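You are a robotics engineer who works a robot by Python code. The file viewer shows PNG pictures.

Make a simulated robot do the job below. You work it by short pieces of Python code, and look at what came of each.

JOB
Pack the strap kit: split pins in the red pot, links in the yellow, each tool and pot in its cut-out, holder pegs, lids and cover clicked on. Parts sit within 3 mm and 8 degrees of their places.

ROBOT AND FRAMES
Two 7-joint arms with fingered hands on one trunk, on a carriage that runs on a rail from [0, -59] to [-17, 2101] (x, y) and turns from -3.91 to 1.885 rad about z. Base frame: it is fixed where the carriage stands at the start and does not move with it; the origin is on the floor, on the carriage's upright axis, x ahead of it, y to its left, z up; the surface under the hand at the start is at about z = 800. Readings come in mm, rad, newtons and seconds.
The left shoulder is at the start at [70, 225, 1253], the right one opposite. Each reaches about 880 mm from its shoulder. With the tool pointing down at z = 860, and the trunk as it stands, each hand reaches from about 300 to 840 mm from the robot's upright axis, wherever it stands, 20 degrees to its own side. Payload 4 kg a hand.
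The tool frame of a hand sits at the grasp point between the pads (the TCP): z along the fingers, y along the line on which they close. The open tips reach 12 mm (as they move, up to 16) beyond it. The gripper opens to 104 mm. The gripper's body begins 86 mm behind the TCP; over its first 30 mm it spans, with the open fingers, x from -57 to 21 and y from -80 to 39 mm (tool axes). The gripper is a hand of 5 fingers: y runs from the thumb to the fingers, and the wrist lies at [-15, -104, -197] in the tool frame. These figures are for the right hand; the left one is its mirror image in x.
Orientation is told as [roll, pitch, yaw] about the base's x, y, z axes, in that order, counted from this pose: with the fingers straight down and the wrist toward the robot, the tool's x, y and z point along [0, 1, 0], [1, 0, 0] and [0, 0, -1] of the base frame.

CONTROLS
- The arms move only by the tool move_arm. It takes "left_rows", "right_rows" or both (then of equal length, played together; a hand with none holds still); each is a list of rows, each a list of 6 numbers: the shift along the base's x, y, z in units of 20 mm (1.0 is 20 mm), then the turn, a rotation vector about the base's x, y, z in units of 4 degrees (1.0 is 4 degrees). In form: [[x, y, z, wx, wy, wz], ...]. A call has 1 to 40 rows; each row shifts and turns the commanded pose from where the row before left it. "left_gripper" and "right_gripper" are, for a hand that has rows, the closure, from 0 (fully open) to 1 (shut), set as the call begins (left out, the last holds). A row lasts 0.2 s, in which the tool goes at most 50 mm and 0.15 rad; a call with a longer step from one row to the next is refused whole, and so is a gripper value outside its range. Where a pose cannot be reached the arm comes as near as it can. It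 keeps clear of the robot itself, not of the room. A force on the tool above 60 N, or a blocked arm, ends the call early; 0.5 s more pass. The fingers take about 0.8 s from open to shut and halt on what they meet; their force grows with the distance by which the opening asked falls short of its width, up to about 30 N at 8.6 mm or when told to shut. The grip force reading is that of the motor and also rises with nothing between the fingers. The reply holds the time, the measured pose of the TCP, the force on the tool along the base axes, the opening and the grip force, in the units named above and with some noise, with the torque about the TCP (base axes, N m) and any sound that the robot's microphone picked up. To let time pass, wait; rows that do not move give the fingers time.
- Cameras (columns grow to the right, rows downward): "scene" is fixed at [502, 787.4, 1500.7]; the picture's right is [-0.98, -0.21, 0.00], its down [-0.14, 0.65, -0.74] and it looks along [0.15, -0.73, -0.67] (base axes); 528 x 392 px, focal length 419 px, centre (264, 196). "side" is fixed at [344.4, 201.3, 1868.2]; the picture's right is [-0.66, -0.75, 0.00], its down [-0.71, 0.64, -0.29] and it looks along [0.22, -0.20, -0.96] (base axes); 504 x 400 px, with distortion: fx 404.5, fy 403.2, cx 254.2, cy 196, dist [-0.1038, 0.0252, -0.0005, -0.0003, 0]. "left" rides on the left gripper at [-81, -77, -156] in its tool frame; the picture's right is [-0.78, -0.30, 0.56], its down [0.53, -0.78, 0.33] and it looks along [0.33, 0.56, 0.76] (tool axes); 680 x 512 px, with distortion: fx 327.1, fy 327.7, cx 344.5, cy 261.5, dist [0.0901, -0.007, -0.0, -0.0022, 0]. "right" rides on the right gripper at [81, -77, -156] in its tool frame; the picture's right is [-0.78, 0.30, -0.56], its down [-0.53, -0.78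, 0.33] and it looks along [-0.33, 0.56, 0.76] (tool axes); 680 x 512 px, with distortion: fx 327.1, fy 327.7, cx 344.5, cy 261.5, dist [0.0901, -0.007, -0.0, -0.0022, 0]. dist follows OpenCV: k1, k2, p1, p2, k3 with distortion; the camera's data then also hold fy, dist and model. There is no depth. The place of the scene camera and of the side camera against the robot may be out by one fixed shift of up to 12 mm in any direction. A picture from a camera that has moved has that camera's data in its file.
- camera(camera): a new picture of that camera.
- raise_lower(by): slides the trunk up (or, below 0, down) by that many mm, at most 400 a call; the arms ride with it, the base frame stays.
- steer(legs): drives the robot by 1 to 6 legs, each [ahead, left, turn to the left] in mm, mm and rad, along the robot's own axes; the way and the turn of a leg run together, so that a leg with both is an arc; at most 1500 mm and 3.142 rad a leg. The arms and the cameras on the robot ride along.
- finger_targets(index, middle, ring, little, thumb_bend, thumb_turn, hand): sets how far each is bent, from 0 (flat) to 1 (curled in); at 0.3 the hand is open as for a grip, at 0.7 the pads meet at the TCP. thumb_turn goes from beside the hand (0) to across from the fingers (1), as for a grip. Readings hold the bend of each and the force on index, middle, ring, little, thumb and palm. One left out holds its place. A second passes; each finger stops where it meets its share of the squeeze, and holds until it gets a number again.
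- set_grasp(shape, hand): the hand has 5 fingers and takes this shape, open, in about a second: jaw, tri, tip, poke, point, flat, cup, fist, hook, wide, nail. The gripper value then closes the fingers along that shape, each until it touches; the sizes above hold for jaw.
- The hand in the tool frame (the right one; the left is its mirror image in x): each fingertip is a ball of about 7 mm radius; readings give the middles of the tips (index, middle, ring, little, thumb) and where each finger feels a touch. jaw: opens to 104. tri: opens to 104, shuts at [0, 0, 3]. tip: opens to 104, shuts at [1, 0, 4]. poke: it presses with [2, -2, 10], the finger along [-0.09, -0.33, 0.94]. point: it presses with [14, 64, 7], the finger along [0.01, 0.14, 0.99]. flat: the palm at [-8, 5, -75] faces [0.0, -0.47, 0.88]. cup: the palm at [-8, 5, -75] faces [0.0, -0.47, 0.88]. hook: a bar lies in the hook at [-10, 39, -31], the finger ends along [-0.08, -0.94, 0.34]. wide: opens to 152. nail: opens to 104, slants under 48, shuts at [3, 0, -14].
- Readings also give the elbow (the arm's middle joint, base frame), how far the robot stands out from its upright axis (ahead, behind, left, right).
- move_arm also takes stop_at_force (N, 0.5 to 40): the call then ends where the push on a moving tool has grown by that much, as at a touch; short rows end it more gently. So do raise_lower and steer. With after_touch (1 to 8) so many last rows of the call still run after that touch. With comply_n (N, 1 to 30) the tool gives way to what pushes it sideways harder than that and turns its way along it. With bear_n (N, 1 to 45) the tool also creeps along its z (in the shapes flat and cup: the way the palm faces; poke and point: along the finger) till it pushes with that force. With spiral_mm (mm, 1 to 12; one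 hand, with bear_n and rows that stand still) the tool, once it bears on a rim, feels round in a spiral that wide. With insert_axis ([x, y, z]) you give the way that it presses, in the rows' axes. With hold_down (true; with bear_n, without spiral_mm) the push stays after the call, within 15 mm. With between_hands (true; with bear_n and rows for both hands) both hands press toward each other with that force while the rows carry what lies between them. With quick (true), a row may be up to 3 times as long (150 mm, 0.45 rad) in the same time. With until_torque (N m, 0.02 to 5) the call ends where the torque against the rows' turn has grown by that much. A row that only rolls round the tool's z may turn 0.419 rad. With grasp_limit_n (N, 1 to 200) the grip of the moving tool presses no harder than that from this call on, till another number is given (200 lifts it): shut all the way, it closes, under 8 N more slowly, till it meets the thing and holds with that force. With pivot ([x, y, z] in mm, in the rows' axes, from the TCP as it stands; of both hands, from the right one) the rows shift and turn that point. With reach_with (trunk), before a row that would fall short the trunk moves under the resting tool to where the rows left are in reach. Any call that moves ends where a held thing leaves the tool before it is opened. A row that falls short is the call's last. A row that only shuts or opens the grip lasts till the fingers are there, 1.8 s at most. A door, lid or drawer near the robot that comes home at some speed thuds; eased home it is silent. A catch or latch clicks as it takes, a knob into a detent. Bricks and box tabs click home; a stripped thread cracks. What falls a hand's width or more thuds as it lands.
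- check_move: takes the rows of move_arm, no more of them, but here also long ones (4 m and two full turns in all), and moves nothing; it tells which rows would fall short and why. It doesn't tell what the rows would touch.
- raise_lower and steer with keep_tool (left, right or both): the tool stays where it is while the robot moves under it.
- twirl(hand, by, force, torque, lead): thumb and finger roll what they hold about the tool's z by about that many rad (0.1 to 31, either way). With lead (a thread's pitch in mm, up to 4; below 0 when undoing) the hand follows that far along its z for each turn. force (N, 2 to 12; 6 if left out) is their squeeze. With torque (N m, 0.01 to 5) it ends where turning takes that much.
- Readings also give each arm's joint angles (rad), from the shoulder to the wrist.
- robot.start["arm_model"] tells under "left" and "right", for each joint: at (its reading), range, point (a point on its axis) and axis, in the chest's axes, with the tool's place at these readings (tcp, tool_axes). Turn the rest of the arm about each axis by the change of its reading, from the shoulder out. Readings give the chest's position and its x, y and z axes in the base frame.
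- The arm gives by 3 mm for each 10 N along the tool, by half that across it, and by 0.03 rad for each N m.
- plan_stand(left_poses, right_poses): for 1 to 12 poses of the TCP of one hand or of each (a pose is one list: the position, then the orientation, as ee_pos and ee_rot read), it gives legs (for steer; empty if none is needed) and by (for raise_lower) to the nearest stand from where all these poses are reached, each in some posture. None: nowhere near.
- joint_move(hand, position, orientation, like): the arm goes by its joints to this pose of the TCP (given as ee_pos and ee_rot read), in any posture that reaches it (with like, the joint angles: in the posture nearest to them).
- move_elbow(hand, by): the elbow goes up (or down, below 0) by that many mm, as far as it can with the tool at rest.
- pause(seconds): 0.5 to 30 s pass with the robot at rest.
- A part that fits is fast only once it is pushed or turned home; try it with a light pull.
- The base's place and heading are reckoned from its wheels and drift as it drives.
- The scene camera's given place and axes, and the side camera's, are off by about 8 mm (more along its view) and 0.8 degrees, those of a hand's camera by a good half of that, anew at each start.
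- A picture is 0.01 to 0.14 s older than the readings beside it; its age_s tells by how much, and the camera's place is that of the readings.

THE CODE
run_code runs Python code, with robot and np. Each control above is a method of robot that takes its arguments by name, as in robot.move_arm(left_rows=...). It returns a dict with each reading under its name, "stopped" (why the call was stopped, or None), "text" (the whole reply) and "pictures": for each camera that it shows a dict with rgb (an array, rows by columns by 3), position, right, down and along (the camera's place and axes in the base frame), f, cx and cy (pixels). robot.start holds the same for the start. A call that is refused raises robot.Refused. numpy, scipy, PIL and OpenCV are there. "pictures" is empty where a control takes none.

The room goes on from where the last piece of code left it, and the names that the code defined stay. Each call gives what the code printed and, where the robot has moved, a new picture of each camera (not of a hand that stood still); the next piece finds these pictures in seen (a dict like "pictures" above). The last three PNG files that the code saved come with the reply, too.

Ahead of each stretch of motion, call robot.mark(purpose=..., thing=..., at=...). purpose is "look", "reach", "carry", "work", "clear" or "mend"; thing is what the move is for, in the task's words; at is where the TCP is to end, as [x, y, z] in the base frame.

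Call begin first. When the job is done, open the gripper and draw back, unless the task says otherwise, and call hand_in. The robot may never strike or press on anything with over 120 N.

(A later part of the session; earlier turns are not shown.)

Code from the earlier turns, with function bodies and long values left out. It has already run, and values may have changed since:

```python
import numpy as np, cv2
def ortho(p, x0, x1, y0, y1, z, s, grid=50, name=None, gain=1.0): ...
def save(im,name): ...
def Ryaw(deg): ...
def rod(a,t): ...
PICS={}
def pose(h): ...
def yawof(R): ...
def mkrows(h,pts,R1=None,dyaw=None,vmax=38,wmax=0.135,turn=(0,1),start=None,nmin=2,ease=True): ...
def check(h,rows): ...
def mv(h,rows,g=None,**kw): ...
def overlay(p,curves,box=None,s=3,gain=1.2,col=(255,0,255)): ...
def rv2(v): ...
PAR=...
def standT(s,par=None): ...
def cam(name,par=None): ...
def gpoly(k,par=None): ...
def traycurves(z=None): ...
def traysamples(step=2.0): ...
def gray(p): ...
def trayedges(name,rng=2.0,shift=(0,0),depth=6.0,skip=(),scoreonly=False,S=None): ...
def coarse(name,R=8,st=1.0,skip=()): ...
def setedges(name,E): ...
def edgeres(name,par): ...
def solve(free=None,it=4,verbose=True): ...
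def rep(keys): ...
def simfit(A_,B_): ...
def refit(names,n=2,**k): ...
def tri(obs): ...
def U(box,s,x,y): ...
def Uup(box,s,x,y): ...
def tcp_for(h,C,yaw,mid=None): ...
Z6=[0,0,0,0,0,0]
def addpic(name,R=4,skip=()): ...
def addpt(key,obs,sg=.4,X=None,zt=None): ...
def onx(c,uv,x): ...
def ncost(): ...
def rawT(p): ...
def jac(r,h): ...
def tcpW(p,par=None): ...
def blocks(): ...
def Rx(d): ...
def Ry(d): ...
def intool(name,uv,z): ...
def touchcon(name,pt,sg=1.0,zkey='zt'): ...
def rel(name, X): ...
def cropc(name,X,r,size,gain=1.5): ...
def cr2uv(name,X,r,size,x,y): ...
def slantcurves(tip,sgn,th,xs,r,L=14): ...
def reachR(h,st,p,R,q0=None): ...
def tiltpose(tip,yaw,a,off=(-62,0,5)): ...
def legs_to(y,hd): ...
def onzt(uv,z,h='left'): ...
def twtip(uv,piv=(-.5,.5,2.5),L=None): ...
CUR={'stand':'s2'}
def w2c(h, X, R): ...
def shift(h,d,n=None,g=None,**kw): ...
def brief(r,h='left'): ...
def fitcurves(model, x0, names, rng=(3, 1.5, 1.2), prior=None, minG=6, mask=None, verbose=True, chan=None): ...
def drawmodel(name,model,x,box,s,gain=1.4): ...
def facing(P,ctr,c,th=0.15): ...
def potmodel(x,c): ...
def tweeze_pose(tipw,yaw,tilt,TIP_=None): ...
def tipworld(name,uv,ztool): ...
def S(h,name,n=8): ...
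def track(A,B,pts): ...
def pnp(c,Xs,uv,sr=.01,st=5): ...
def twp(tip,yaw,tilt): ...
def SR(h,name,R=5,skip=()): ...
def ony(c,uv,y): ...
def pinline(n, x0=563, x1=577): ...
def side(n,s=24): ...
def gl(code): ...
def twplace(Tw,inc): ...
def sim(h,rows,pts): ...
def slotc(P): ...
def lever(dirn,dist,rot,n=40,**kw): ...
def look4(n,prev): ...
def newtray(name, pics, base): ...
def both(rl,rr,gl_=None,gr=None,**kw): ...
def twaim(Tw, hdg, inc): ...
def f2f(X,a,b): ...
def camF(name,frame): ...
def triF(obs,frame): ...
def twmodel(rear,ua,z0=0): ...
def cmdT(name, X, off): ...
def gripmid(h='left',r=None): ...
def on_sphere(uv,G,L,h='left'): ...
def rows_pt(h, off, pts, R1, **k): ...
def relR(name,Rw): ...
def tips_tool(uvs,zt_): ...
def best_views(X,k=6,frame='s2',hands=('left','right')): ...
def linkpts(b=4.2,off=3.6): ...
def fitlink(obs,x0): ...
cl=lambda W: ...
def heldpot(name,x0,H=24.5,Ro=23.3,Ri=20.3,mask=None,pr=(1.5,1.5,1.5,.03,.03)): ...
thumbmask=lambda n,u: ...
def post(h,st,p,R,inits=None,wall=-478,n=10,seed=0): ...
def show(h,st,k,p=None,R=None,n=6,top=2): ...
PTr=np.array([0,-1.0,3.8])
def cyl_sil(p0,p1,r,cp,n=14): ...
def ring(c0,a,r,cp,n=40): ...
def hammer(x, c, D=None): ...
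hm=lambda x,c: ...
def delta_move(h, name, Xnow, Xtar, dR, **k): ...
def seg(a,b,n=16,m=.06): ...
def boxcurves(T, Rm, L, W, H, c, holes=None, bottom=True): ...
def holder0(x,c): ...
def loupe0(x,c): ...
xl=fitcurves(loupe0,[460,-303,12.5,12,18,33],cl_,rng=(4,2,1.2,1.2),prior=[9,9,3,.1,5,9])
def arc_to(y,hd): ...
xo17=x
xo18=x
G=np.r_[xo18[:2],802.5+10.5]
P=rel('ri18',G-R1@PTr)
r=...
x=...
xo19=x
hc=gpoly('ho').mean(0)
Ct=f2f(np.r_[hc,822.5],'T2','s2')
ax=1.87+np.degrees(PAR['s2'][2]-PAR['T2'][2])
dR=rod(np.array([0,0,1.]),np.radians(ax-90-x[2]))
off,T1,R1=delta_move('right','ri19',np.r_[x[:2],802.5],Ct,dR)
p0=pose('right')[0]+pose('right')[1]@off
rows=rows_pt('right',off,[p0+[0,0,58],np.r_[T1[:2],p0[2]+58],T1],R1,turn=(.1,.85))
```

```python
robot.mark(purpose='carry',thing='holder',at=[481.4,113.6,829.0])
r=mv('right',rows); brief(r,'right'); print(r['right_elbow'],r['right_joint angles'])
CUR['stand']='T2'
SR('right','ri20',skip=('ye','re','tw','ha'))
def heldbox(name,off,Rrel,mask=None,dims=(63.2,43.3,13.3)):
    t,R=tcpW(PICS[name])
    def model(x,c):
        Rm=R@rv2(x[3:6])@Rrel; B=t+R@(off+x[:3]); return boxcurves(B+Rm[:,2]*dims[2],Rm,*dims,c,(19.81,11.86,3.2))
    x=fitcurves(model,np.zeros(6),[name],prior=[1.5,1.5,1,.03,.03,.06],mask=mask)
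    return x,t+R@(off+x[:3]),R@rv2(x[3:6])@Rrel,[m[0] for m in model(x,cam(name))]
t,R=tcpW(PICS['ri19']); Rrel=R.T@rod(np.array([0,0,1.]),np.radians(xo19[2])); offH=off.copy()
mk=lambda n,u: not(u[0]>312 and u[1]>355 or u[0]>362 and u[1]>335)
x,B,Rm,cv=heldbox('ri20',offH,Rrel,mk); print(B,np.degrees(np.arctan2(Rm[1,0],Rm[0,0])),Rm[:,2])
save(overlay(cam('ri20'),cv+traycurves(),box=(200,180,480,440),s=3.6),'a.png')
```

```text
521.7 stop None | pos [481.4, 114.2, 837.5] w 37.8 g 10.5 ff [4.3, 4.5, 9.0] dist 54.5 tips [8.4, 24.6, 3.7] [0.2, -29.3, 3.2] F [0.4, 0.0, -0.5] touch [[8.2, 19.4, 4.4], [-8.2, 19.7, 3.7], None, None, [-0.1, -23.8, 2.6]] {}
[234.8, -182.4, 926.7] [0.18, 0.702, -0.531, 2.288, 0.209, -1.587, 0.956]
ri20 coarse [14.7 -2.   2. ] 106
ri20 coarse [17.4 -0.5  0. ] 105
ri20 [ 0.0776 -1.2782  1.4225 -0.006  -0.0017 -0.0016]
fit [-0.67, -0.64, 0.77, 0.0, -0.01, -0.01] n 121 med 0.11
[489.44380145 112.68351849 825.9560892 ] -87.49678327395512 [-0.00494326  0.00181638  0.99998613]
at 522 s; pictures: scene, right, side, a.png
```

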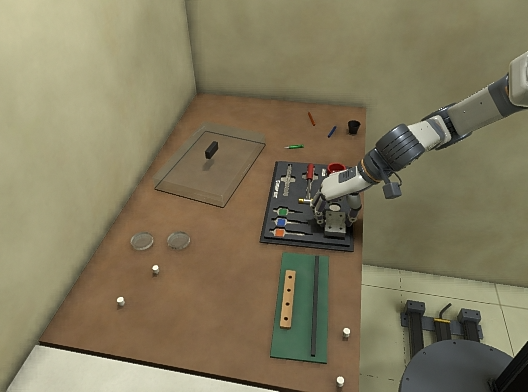

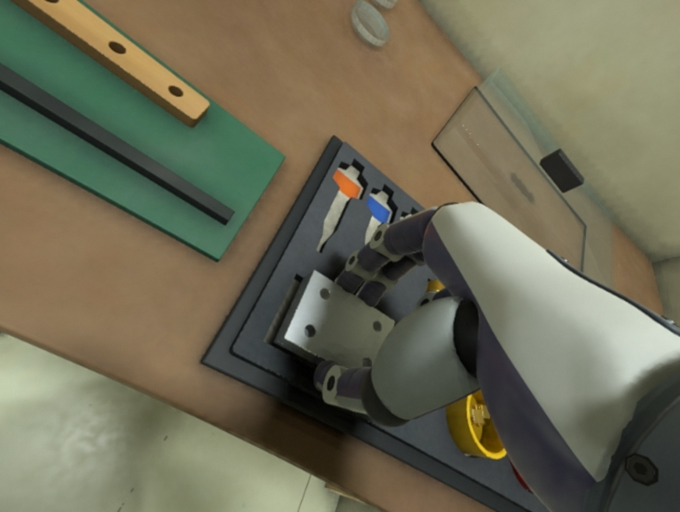

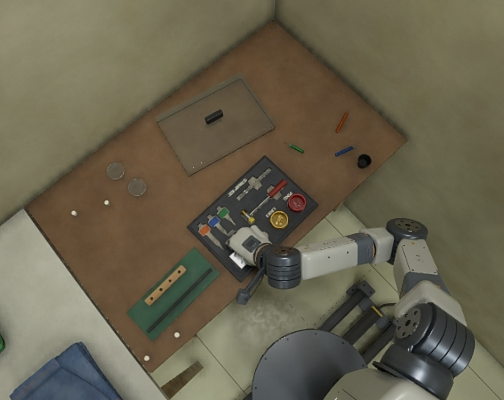

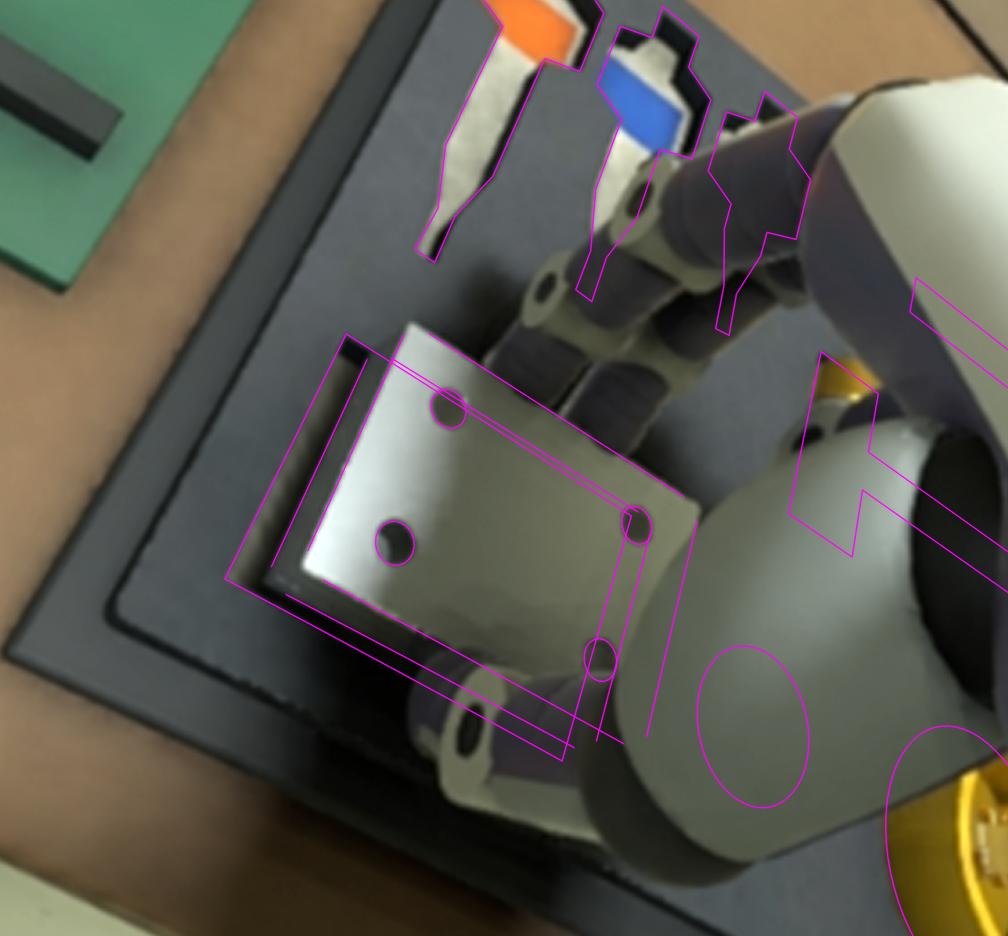

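```python
dR=rod(np.array([0,0,1.]),np.radians(-0.6))
off,T1,R1=delta_move('right','ri20',B,np.r_[hc,814.0],dR)
p0=pose('right')[0]+pose('right')[1]@off
rows=rows_pt('right',off,[np.r_[T1[:2],p0[2]-4],T1],R1,vmax=3.5,turn=(0,.4))
r=mv('right',rows,stop_at_force=3); brief(r,'right')
SR('right','ri21',skip=('ye','re','tw','ha'))
x,B,Rm,cv=heldbox('ri21',offH,Rrel,mk); print(B,np.degrees(np.arctan2(Rm[1,0],Rm[0,0])),Rm[:,2])
save(overlay(cam('ri21'),cv[:0]+traycurves(),box=(200,180,480,440),s=3.6,gain=1.6),'a.png')
```

```text
523.1 stop stopped in row 4 (right hand): the force on the tool changed by as much as was asked; the commanded pose now lies on the row's line, as far along as the tool got | pos [483.4, 114.5, 830.1] w 37.8 g 9.7 ff [4.7, 4.8, 9.1] dist 54.5 tips [8.4, 24.6, 3.7] [-0.9, -29.1, 3.2] F [-0.1, 0.1, -0.9] touch [[8.4, 20.0, 4.3], [-9.5, 20.3, 4.0], None, None, [-0.3, -24.7, 2.7]] {}
ri21 coarse [12.8 -3.   1. ] 126
ri21 coarse [15.5 -0.5 -0.5] 124
ri21 [ 0.9723 -0.4329  0.9899 -0.004  -0.0049 -0.0037]
fit [-0.94, -0.44, 0.97, -0.0, -0.01, -0.01] n 120 med 0.14
[492.53801381 113.96617852 819.50623256] -88.02993046990134 [-0.01399085 -0.00398233  0.99989419]
at 523 s; pictures: scene, right, side, a.png
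```

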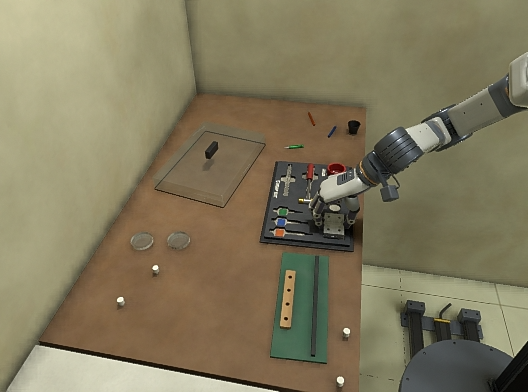

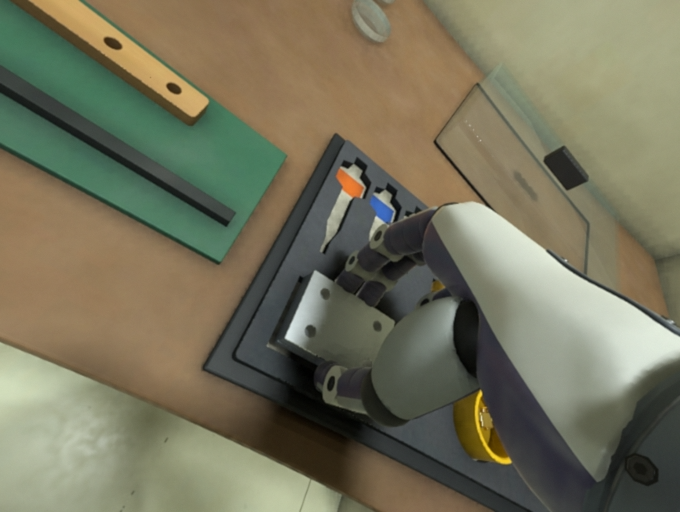

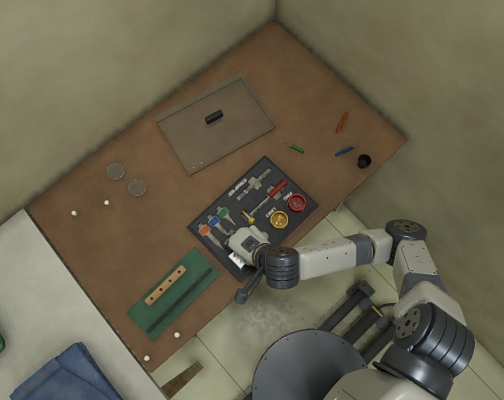

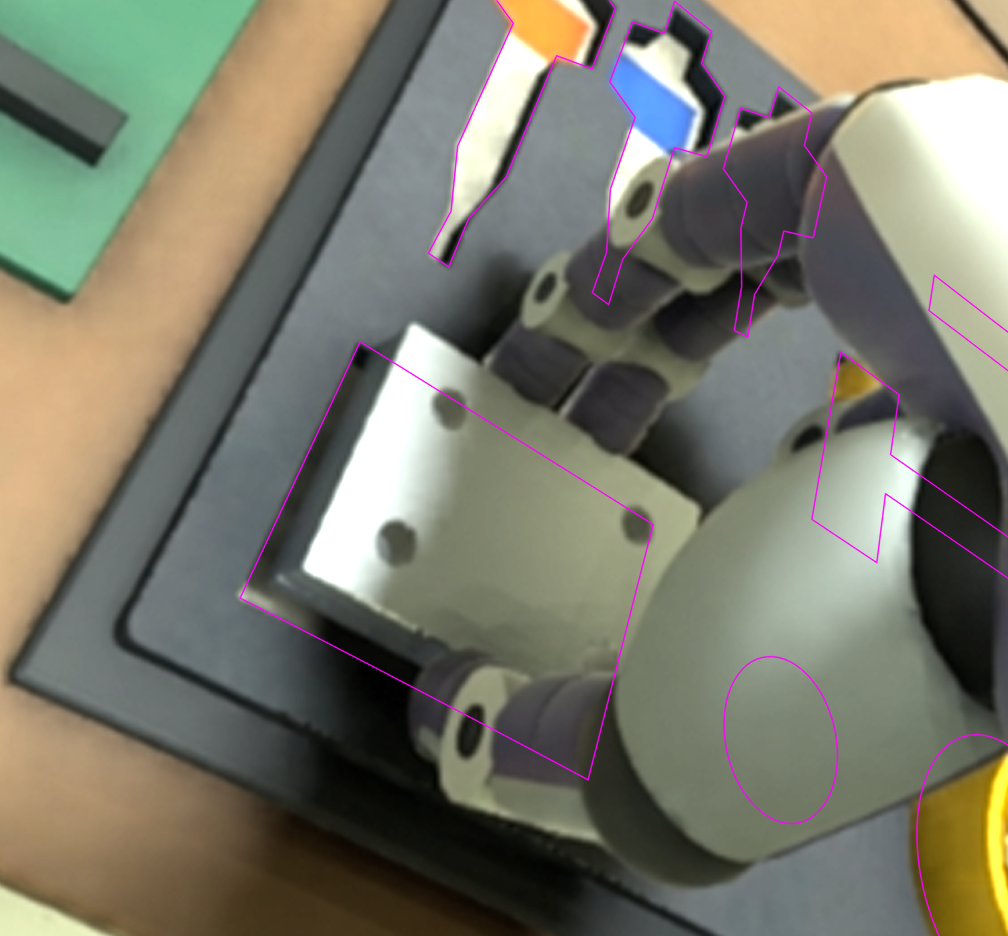

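```python
rows=[[-1.4/20,0.8/20,1.0/20,0,0,0],[-.7/20,.4/20,-1/20,0,0,0],[0,0,-2/20,0,0,0],[0,0,-2/20,0,0,0],[0,0,-1.5/20,0,0,0]]
r=mv('right',rows,stop_at_force=3); brief(r,'right')
SR('right','ri22',skip=('ye','re','tw','ha'))
x,B,Rm,cv=heldbox('ri22',offH,Rrel,mk); print(B,np.degrees(np.arctan2(Rm[1,0],Rm[0,0])),Rm[:,2])
save(overlay(cam('ri22'),cv[:0]+traycurves(),box=(200,180,480,440),s=3.6,gain=1.6),'a.png')
```

```text
524.6 stop stopped in row 5 (right hand): the force on the tool changed by as much as was asked; the commanded pose now lies on the row's line, as far along as the tool got | pos [481.5, 116.0, 827.7] w 37.8 g 9.6 ff [4.5, 4.8, 9.9] dist 54.5 tips [8.4, 24.6, 3.7] [-0.9, -29.1, 3.2] F [-0.2, -0.4, -0.2] touch [[8.1, 20.3, 3.6], [-9.2, 21.1, 4.2], None, None, [0.1, -23.8, 3.9]] {}
ri22 coarse [15.8 -1.5  2. ] 130
ri22 coarse [16.1 -0.5 -0.5] 130
ri22 [-4.113e-01 -7.153e-01  2.052e+00 -4.000e-03 -2.100e-03 -6.000e-04]
fit [-0.48, -0.82, 0.48, -0.01, -0.01, -0.02] n 119 med 0.17
[488.42482364 116.03053944 818.34470261] -87.54335852500348 [-0.01414916 -0.00752628  0.99987157]
at 525 s; pictures: scene, side, a.png
```

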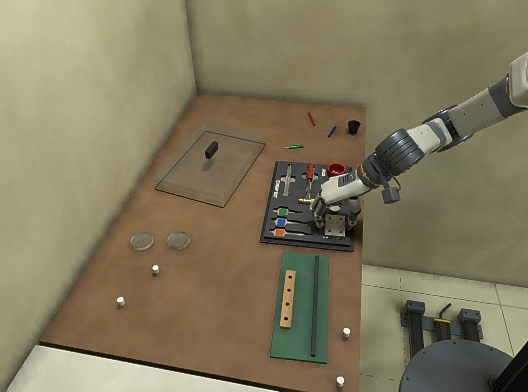

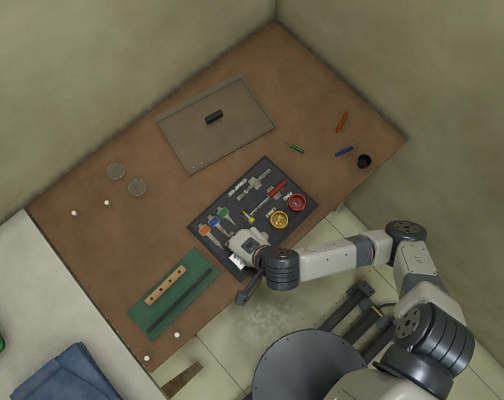

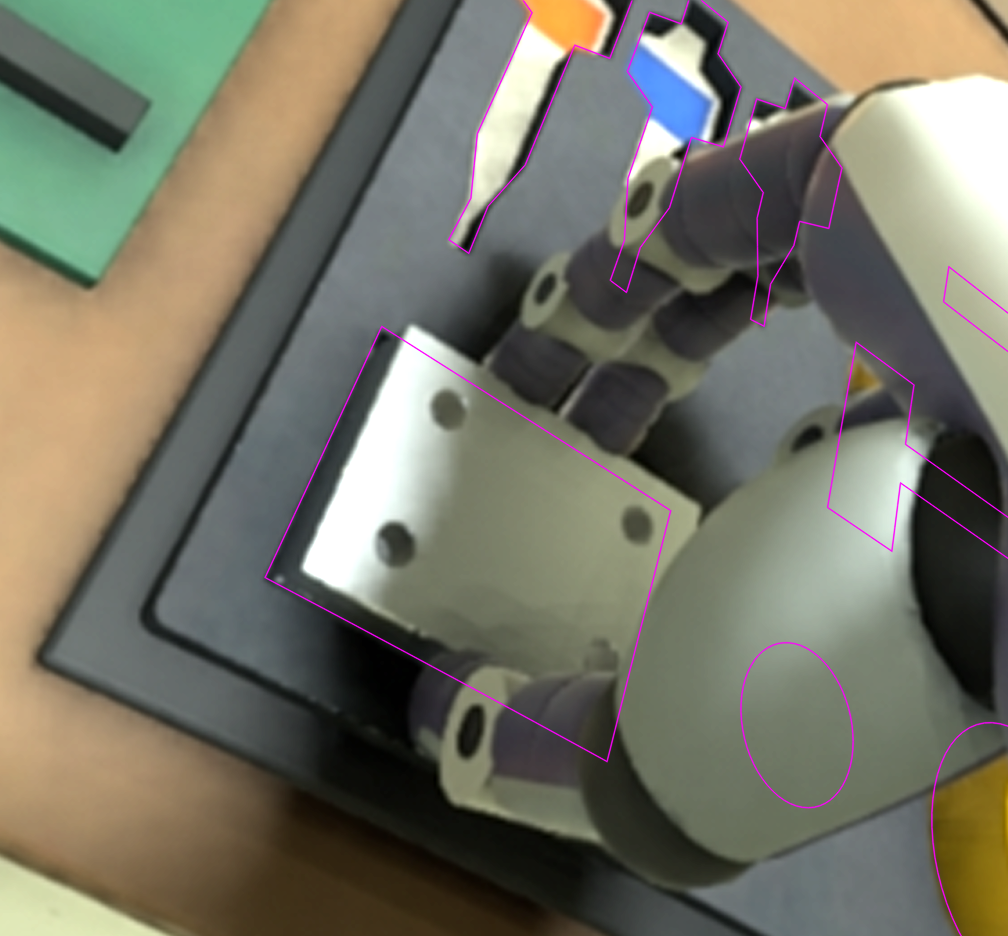

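```python
rows=[[.55/20,-.3/20,0,0,0,-.1/4]]*4+[Z6]*2
r=mv('right',rows,bear_n=2); brief(r,'right')
SR('right','ri23',skip=('ye','re','tw','ha'))
x,B,Rm,cv=heldbox('ri23',offH,Rrel,mk); print(B,np.degrees(np.arctan2(Rm[1,0],Rm[0,0])),Rm[:,2])
save(overlay(cam('ri23'),cv[:0]+traycurves(),box=(200,180,480,440),s=3.6,gain=1.6),'a.png')
```

```text
526.2 stop None | pos [481.9, 114.9, 828.0] w 38.4 g 9.6 ff [5.2, 4.7, 9.9] dist 53.7 tips [8.4, 24.6, 3.7] [0.0, -28.4, 3.0] F [-0.96, 0.31, 0.93] touch [[9.0, 20.9, 5.0], [-8.9, 19.7, 4.6], None, None, [-0.5, -24.6, 3.6]] {}
ri23 coarse [16.9 -3.5  2.5] 132
ri23 coarse [17.4 -1.   0.5] 132
ri23 [ 1.3908 -1.3675  1.279  -0.0079  0.003  -0.002 ]
fit [-0.5, -0.83, 0.84, -0.0, -0.01, -0.01] n 110 med 0.14
[491.00885539 114.45788385 817.815775  ] -88.60548856614488 [-0.0073725   0.0029495   0.99996847]
at 526 s; pictures: scene, side, a.png
```

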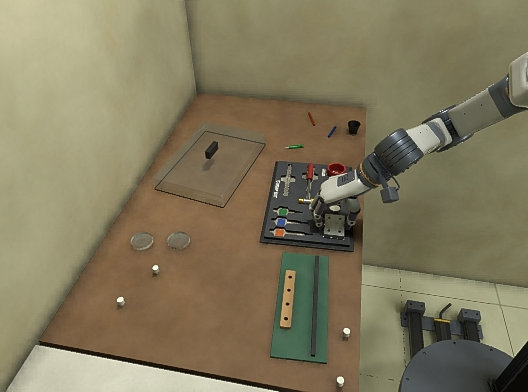

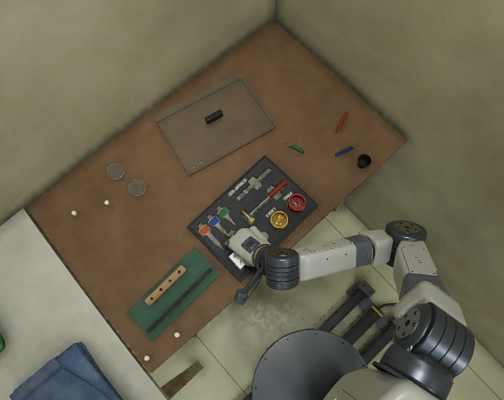

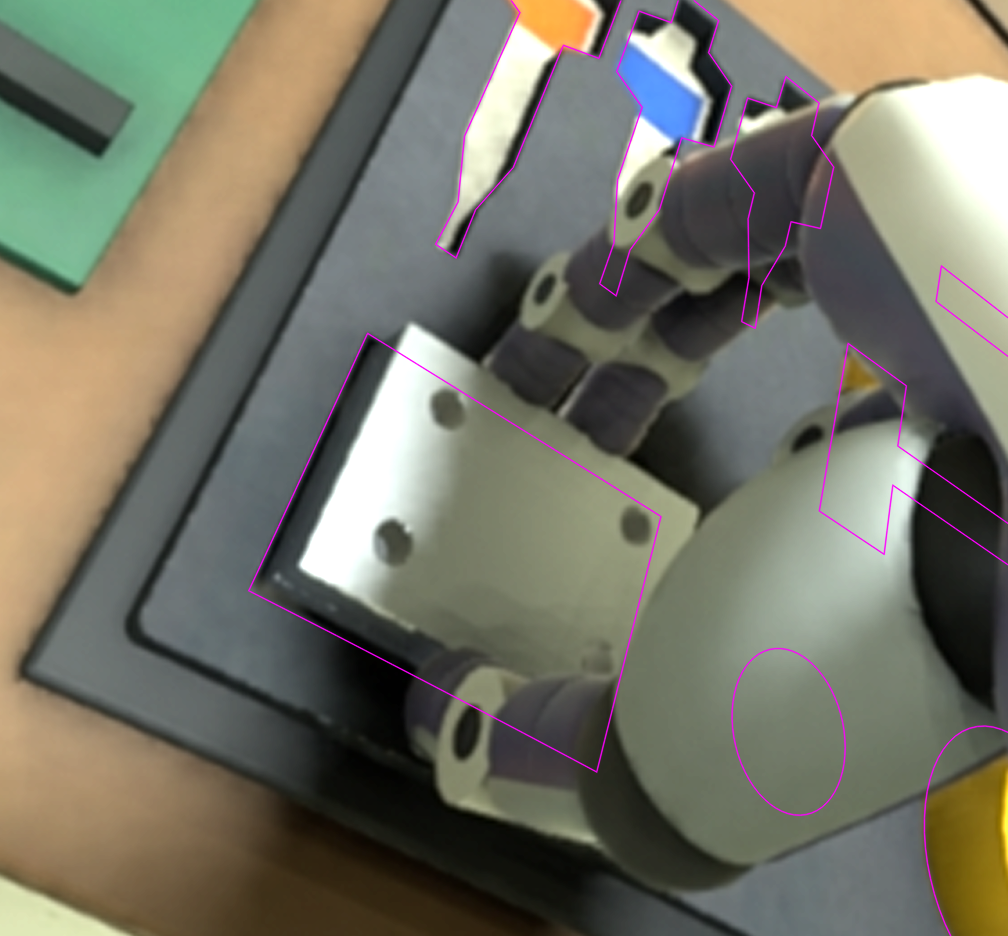

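```python
robot.mark(purpose='clear',thing='holder',at=[482,112,870])
r=mv('right',[[0,0,.8/20,0,0,0],Z6,Z6],1-52/104); brief(r,'right')
S('right','ri24')
save(overlay(cam('ri24'),[],box=(200,180,480,440),s=3.6,gain=1.6),'a.png')
```

```text
527.7 stop None | pos [481.9, 114.8, 828.1] w 52.4 g 0.1 ff [0.0, 0.3, 0.0] dist 66.8 tips [8.7, 32.9, 3.4] [0.4, -33.4, 3.0] F [0.33, -0.09, 0.36] touch None {}
at 528 s; pictures: scene, right, side, a.png
```

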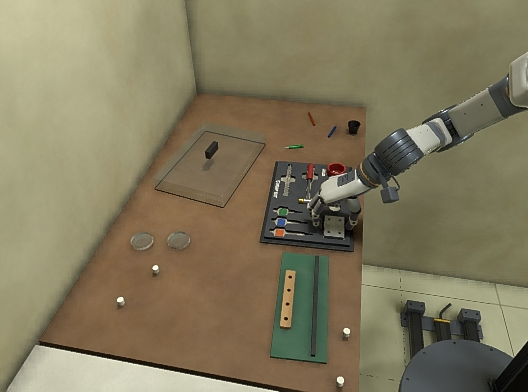

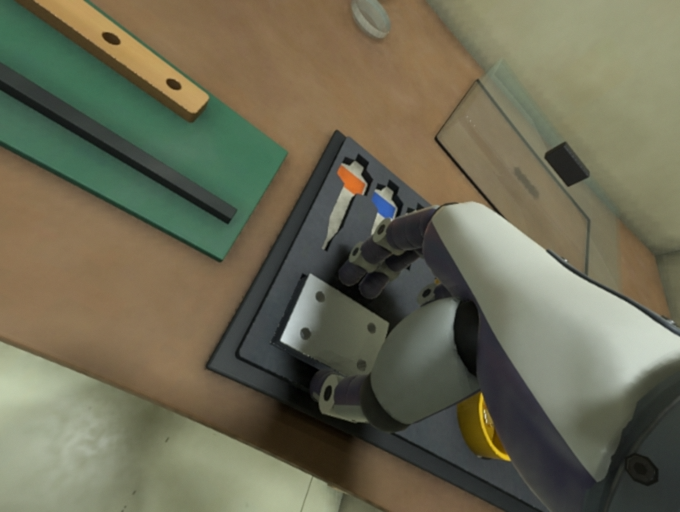

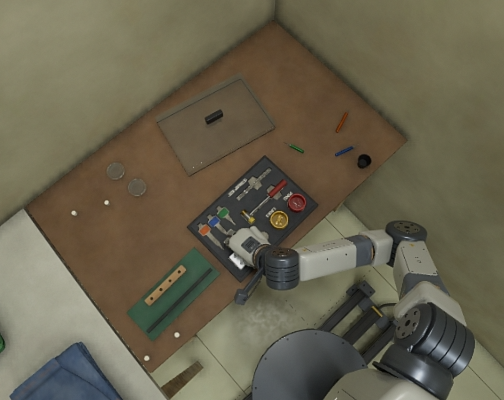

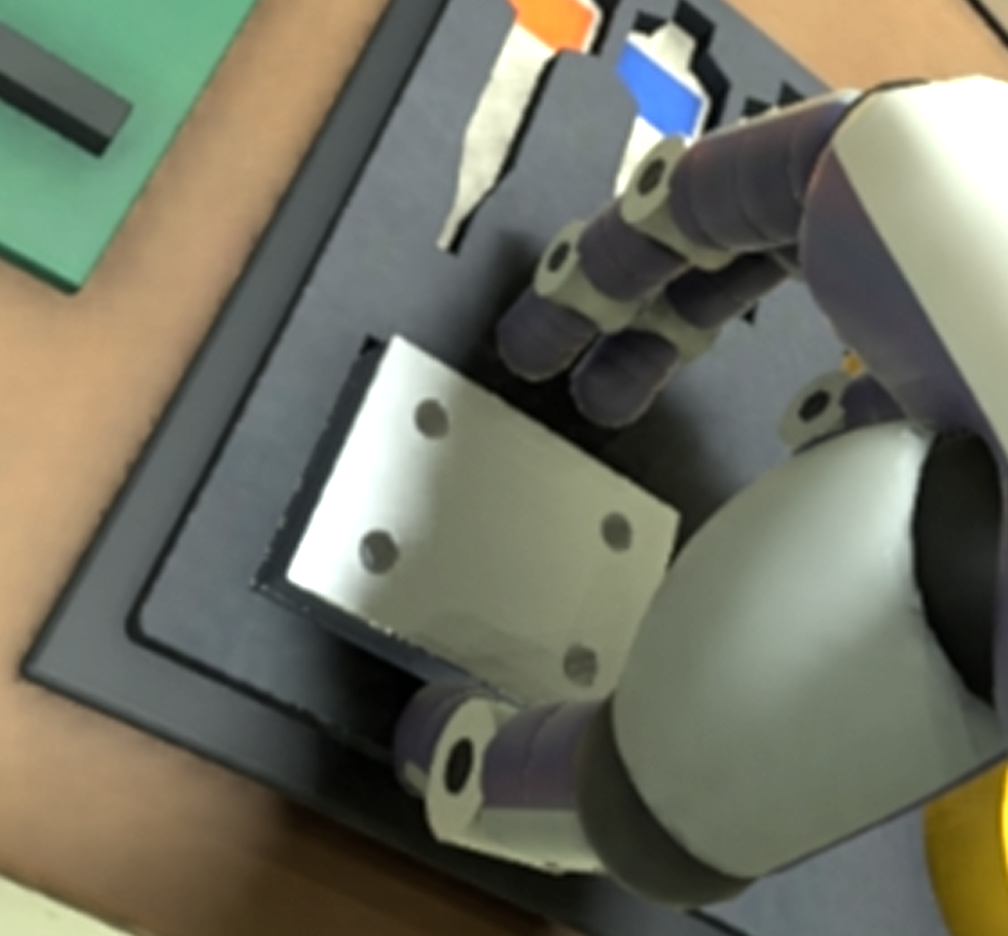

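```python
SR('right','ri25',skip=('ye','re','tw','ha','ho'))
def holder6(x,c,dims=(63.2,43.3,13.3)):
    Rm=rv2([x[3],x[4],0])@rod(np.array([0,0,1.]),np.radians(x[5])); return boxcurves(np.array(x[:3]),Rm,*dims,c,(19.81,11.86,3.2),bottom=False)
mk2=lambda n,u: not(u[0]>308 and u[1]>366 or u[0]>366 and u[1]>335)
xh6=fitcurves(holder6,[491.1,114.5,824.5,0,0,-88.1],['ri25'],prior=[3,3,3,.05,.05,3],mask=mk2); print(xh6)
save(overlay(cam('ri25'),[m[0] for m in holder6(xh6,cam('ri25'))]+traycurves(),box=(230,230,430,400),s=5,gain=1.6),'a.png')
x=fitcurves(loupe0,xl,['ri17'],prior=[3,3,.5,.5,.5,1]); xl17=x
save(overlay(cam('ri17'),[m[0] for m in loupe0(x,cam('ri17'))],box=(305,385,405,480),s=9,gain=2),'b.png')
for yaw in (0,20,40,60):
    P=np.array([458,-306,860.]); rows=mkrows('right',[pose('right')[0]+[0,0,50],np.r_[P[:2],878],P],Ryaw(yaw)); print(yaw,len(rows),check('right',rows)[:150])
```

```text
ri25 coarse [16.7 -3.   2. ] 123
ri25 coarse [17.5 -1.   0. ] 123
ri25 [ 5.8810e-01 -1.3596e+00  1.3294e+00 -5.8000e-03 -8.0000e-04 -1.7000e-03]
fit [490.12, 114.25, 825.92, 0.01, -0.02, -88.05] n 114 med 0.09
[ 4.90115940e+02  1.14246207e+02  8.25921017e+02  5.94468274e-03
 -1.61103973e-02 -8.80485857e+01]
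fit [460.46, -303.83, 12.84, 12.0, 18.47, 29.22] n 59 med 0.09
0 14 every row is in reach
right fingertips at the last pose, as now bent (base frame): [[492.0, -297.0, 856.0], [492.0, -315.0, 856.0], [452.0, -331.0, 91
20 14 every row is in reach
right fingertips at the last pose, as now bent (base frame): [[487.0, -287.0, 856.0], [493.0, -304.0, 856.0], [461.0, -332.0, 91
40 14 every row is in reach
right fingertips at the last pose, as now bent (base frame): [[479.0, -278.0, 856.0], [490.0, -292.0, 856.0], [470.0, -330.0, 91
60 14 every row is in reach
right fingertips at the last pose, as now bent (base frame): [[468.0, -273.0, 856.0], [484.0, -282.0, 856.0], [477.0, -325.0, 91
at 528 s; pictures: scene, side, a.png, b.png
```

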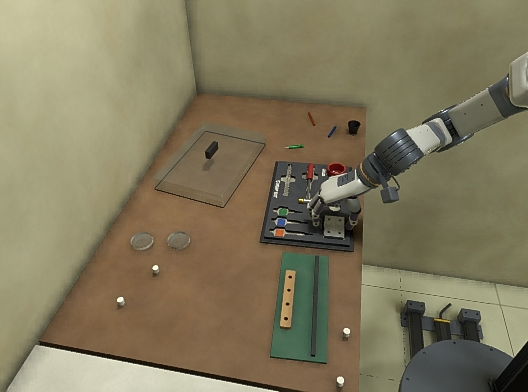

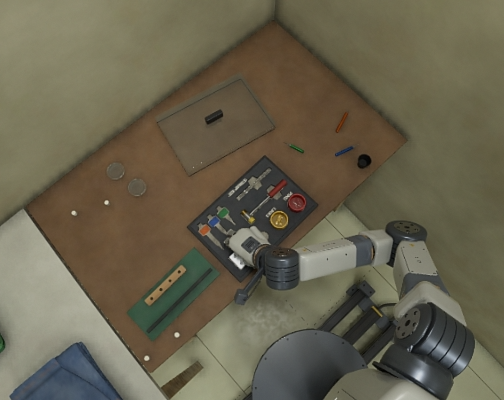

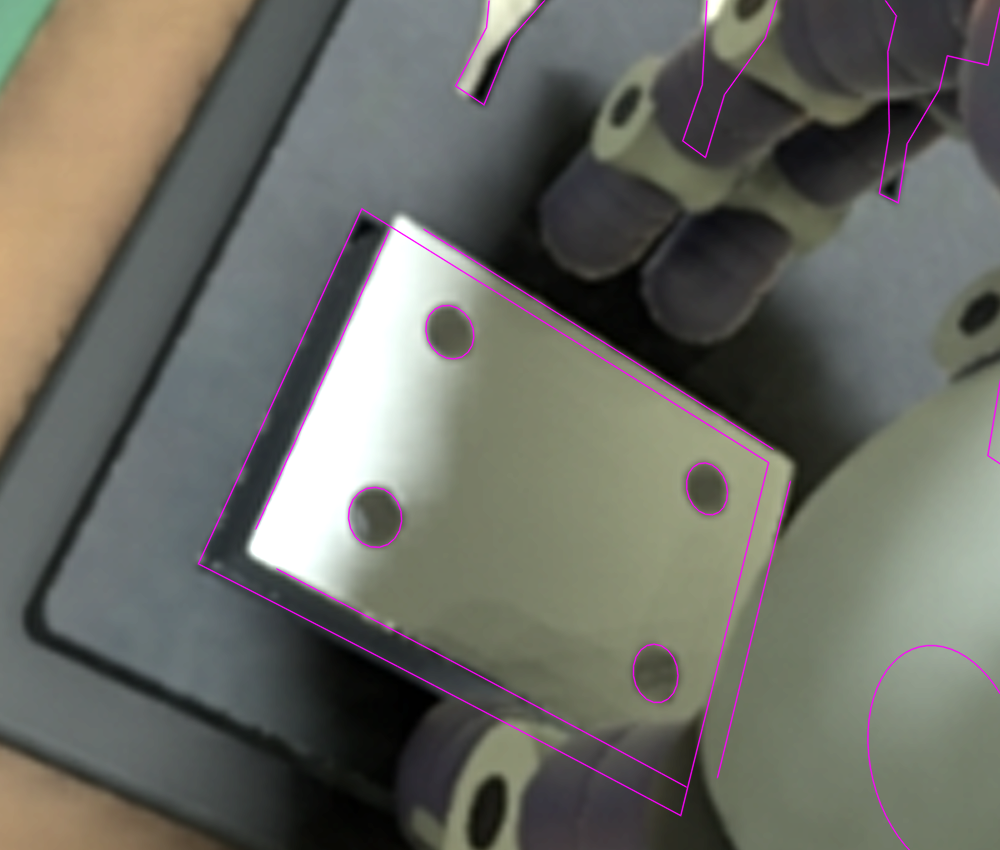

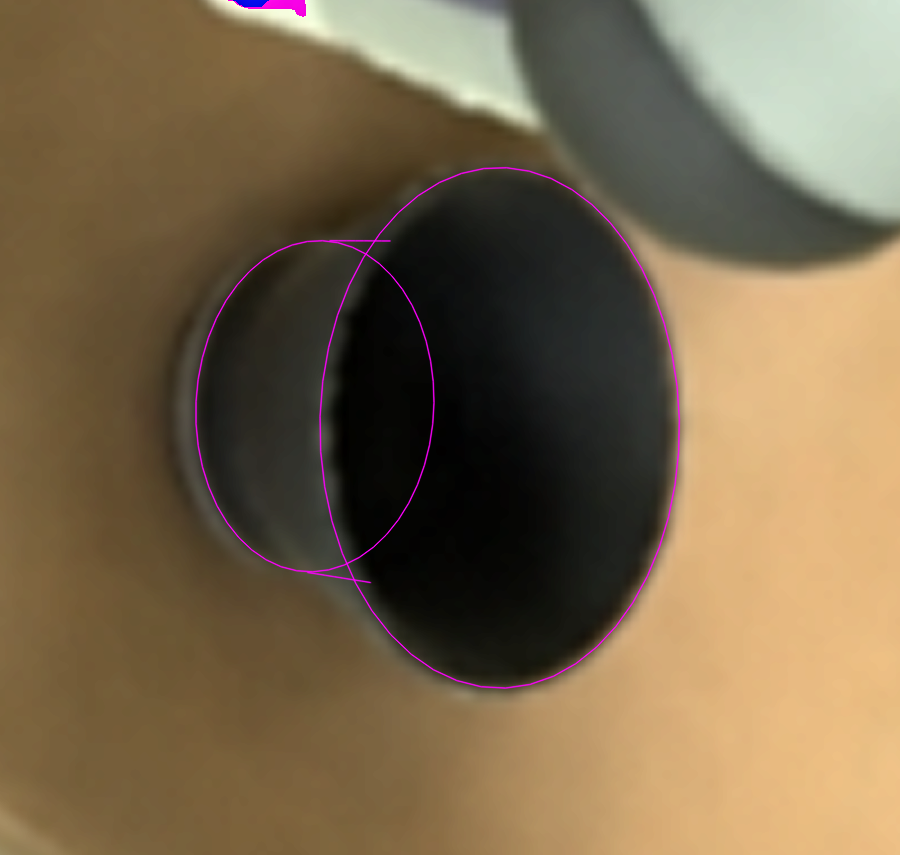

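```python
CUR['stand']='s2'
Gl=np.r_[460.7,-303.8,802.5+27]; R1=Ryaw(10); offL=np.array([0,-.4,3.8])
Pc,Rcmd=w2c('right',Gl-R1@offL,R1); print(Pc)
robot.mark(purpose='reach',thing='loupe',at=[float(v) for v in Pc])
p0=pose('right')[0]
rows=mkrows('right',[p0+[0,0,48],np.r_[Pc[:2],878],Pc+[0,0,24]],Rcmd); print(len(rows),check('right',rows)[:40])
r=mv('right',rows); brief(r,'right'); print(r['right_elbow'])
S('right','ri26')
save(overlay(cam('ri26'),[m[0] for m in loupe0(xl,cam('ri26'))],box=(270,240,420,400),s=6,gain=1.8),'a.png')
```

```text
[ 458.38595136 -306.10570516  831.22012167]
14 every row is in reach
right fingertips a
530.9 stop None | pos [458.2, -306.9, 856.8] w 52.5 g 0.1 ff [0.0, 0.0, 0.1] dist 66.8 tips [8.7, 32.9, 3.4] [0.4, -33.4, 3.0] F [0.6, -1.0, -0.1] touch None {}
[48.1, -280.7, 1035.5]
at 531 s; pictures: scene, right, side, a.png
```

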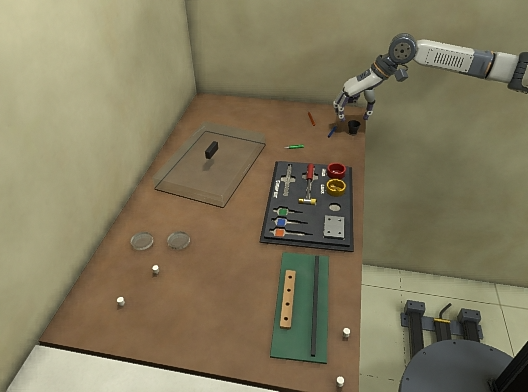

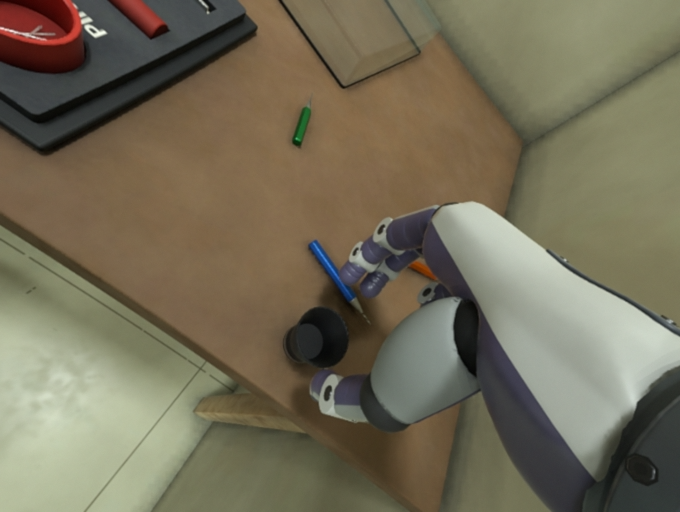

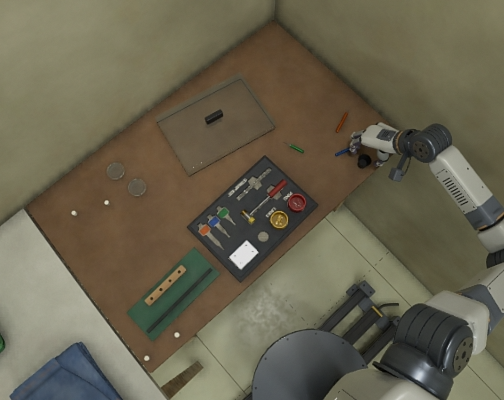

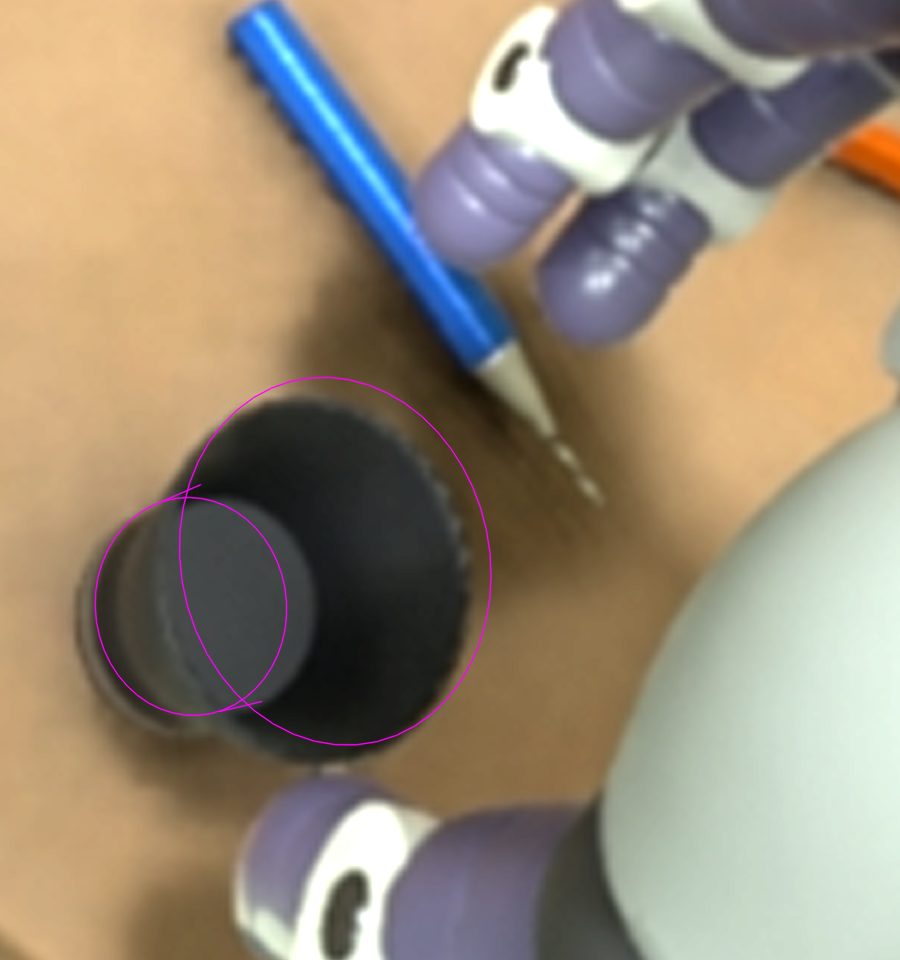

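```python
x0=xl.copy(); x0[:2]+=[-2,1.5]; x0[2]=12.8
x=fitcurves(loupe0,x0,['ri26'],prior=[3,3,.3,.1,.5,1.5],rng=(2,1.2,1)); xl26=x
save(overlay(cam('ri26'),[m[0] for m in loupe0(x,cam('ri26'))],box=(275,295,365,385),s=10,gain=2.2),'a.png')
print(tcpW(PICS['ri26'])[0])
# punches seen from here
save(ortho(cam('ri26'),480,680,-360,-160,807,5,grid=20,gain=1.4),'b.png')
```

```text
fit [458.27, -303.4, 12.91, 12.0, 18.2, 32.94] n 57 med 0.18
[ 461.42214566 -304.38346363  858.0883416 ]
at 531 s; pictures: a.png, b.png
```

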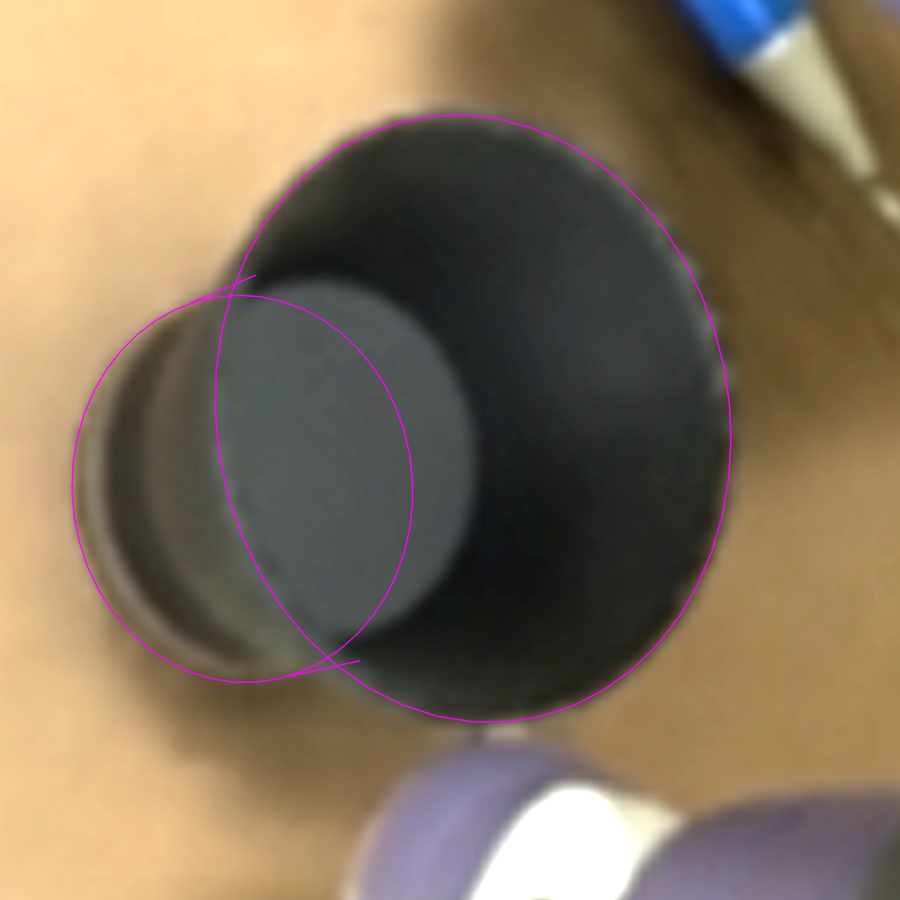

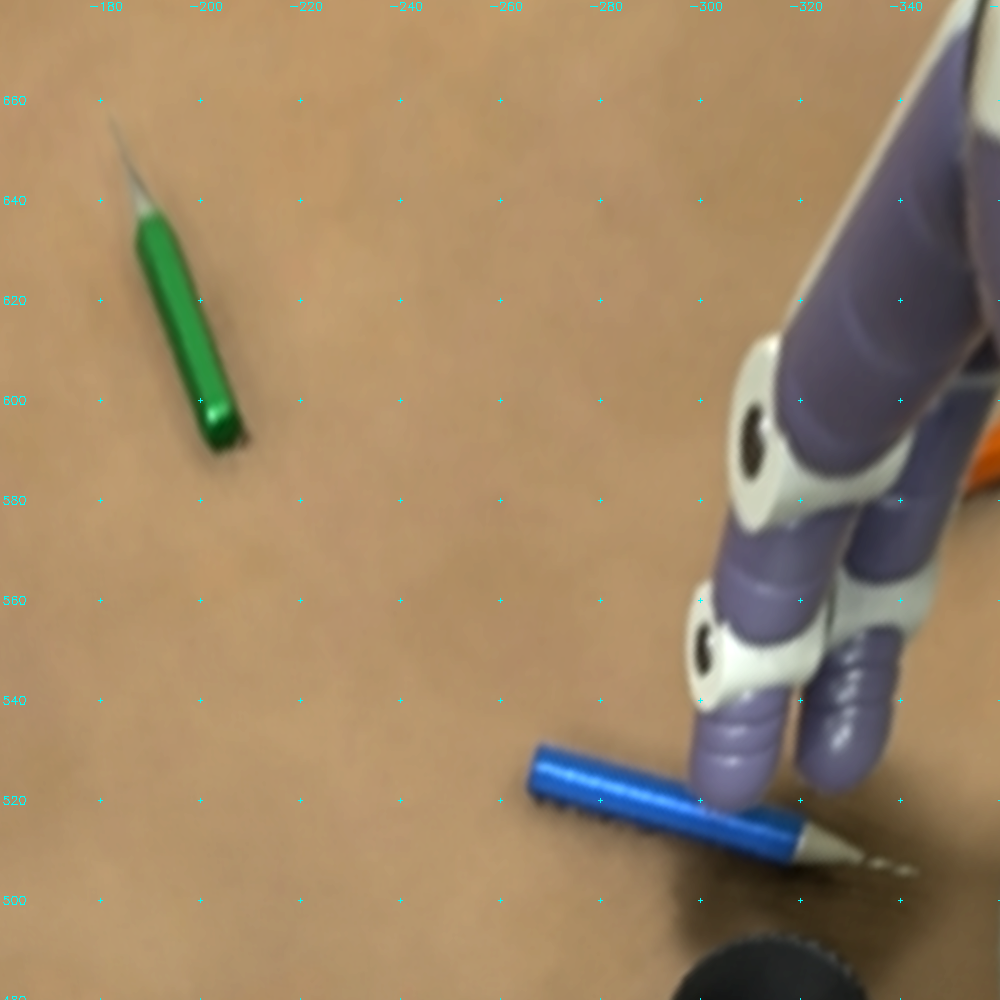

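```python
P=cmdT('ri26',np.r_[xl26[:2],802.5+25],offL); print(P,pose('right')[0])
p0=pose('right')[0]
rows=mkrows('right',[np.r_[P[:2],p0[2]-8],P],vmax=10)
r=mv('right',rows,stop_at_force=2.5); brief(r,'right')
if not r['stopped']:
    r=mv('right',[Z6]*4,1.0,grasp_limit_n=6); brief(r,'right')
S('right','ri27')
save(overlay(cam('ri27'),[],box=(270,240,420,400),s=6,gain=1.8),'a.png')
```

```text
[ 455.44794697 -305.84738868  830.01086711] [ 458.2 -306.9  856.8]
532.5 stop None | pos [456.9, -306.4, 829.6] w 52.5 g 0.1 ff [0.0, 0.0, 0.0] dist 66.8 tips [8.7, 32.9, 3.4] [0.4, -33.4, 3.0] F [0.4, 0.0, 0.3] touch None {}
534.6 stop None | pos [457.0, -306.2, 829.6] w 27.2 g 4.4 ff [2.9, 1.5, 4.0] dist 43.0 tips [8.8, 18.9, 4.0] [-0.6, -23.1, 3.4] F [-0.2, -0.04, 0.0] touch [[7.5, 14.5, 3.3], [-6.4, 14.6, 1.5], None, None, [0.1, -16.9, 1.4]] {}
at 535 s; pictures: scene, right, side, a.png
```

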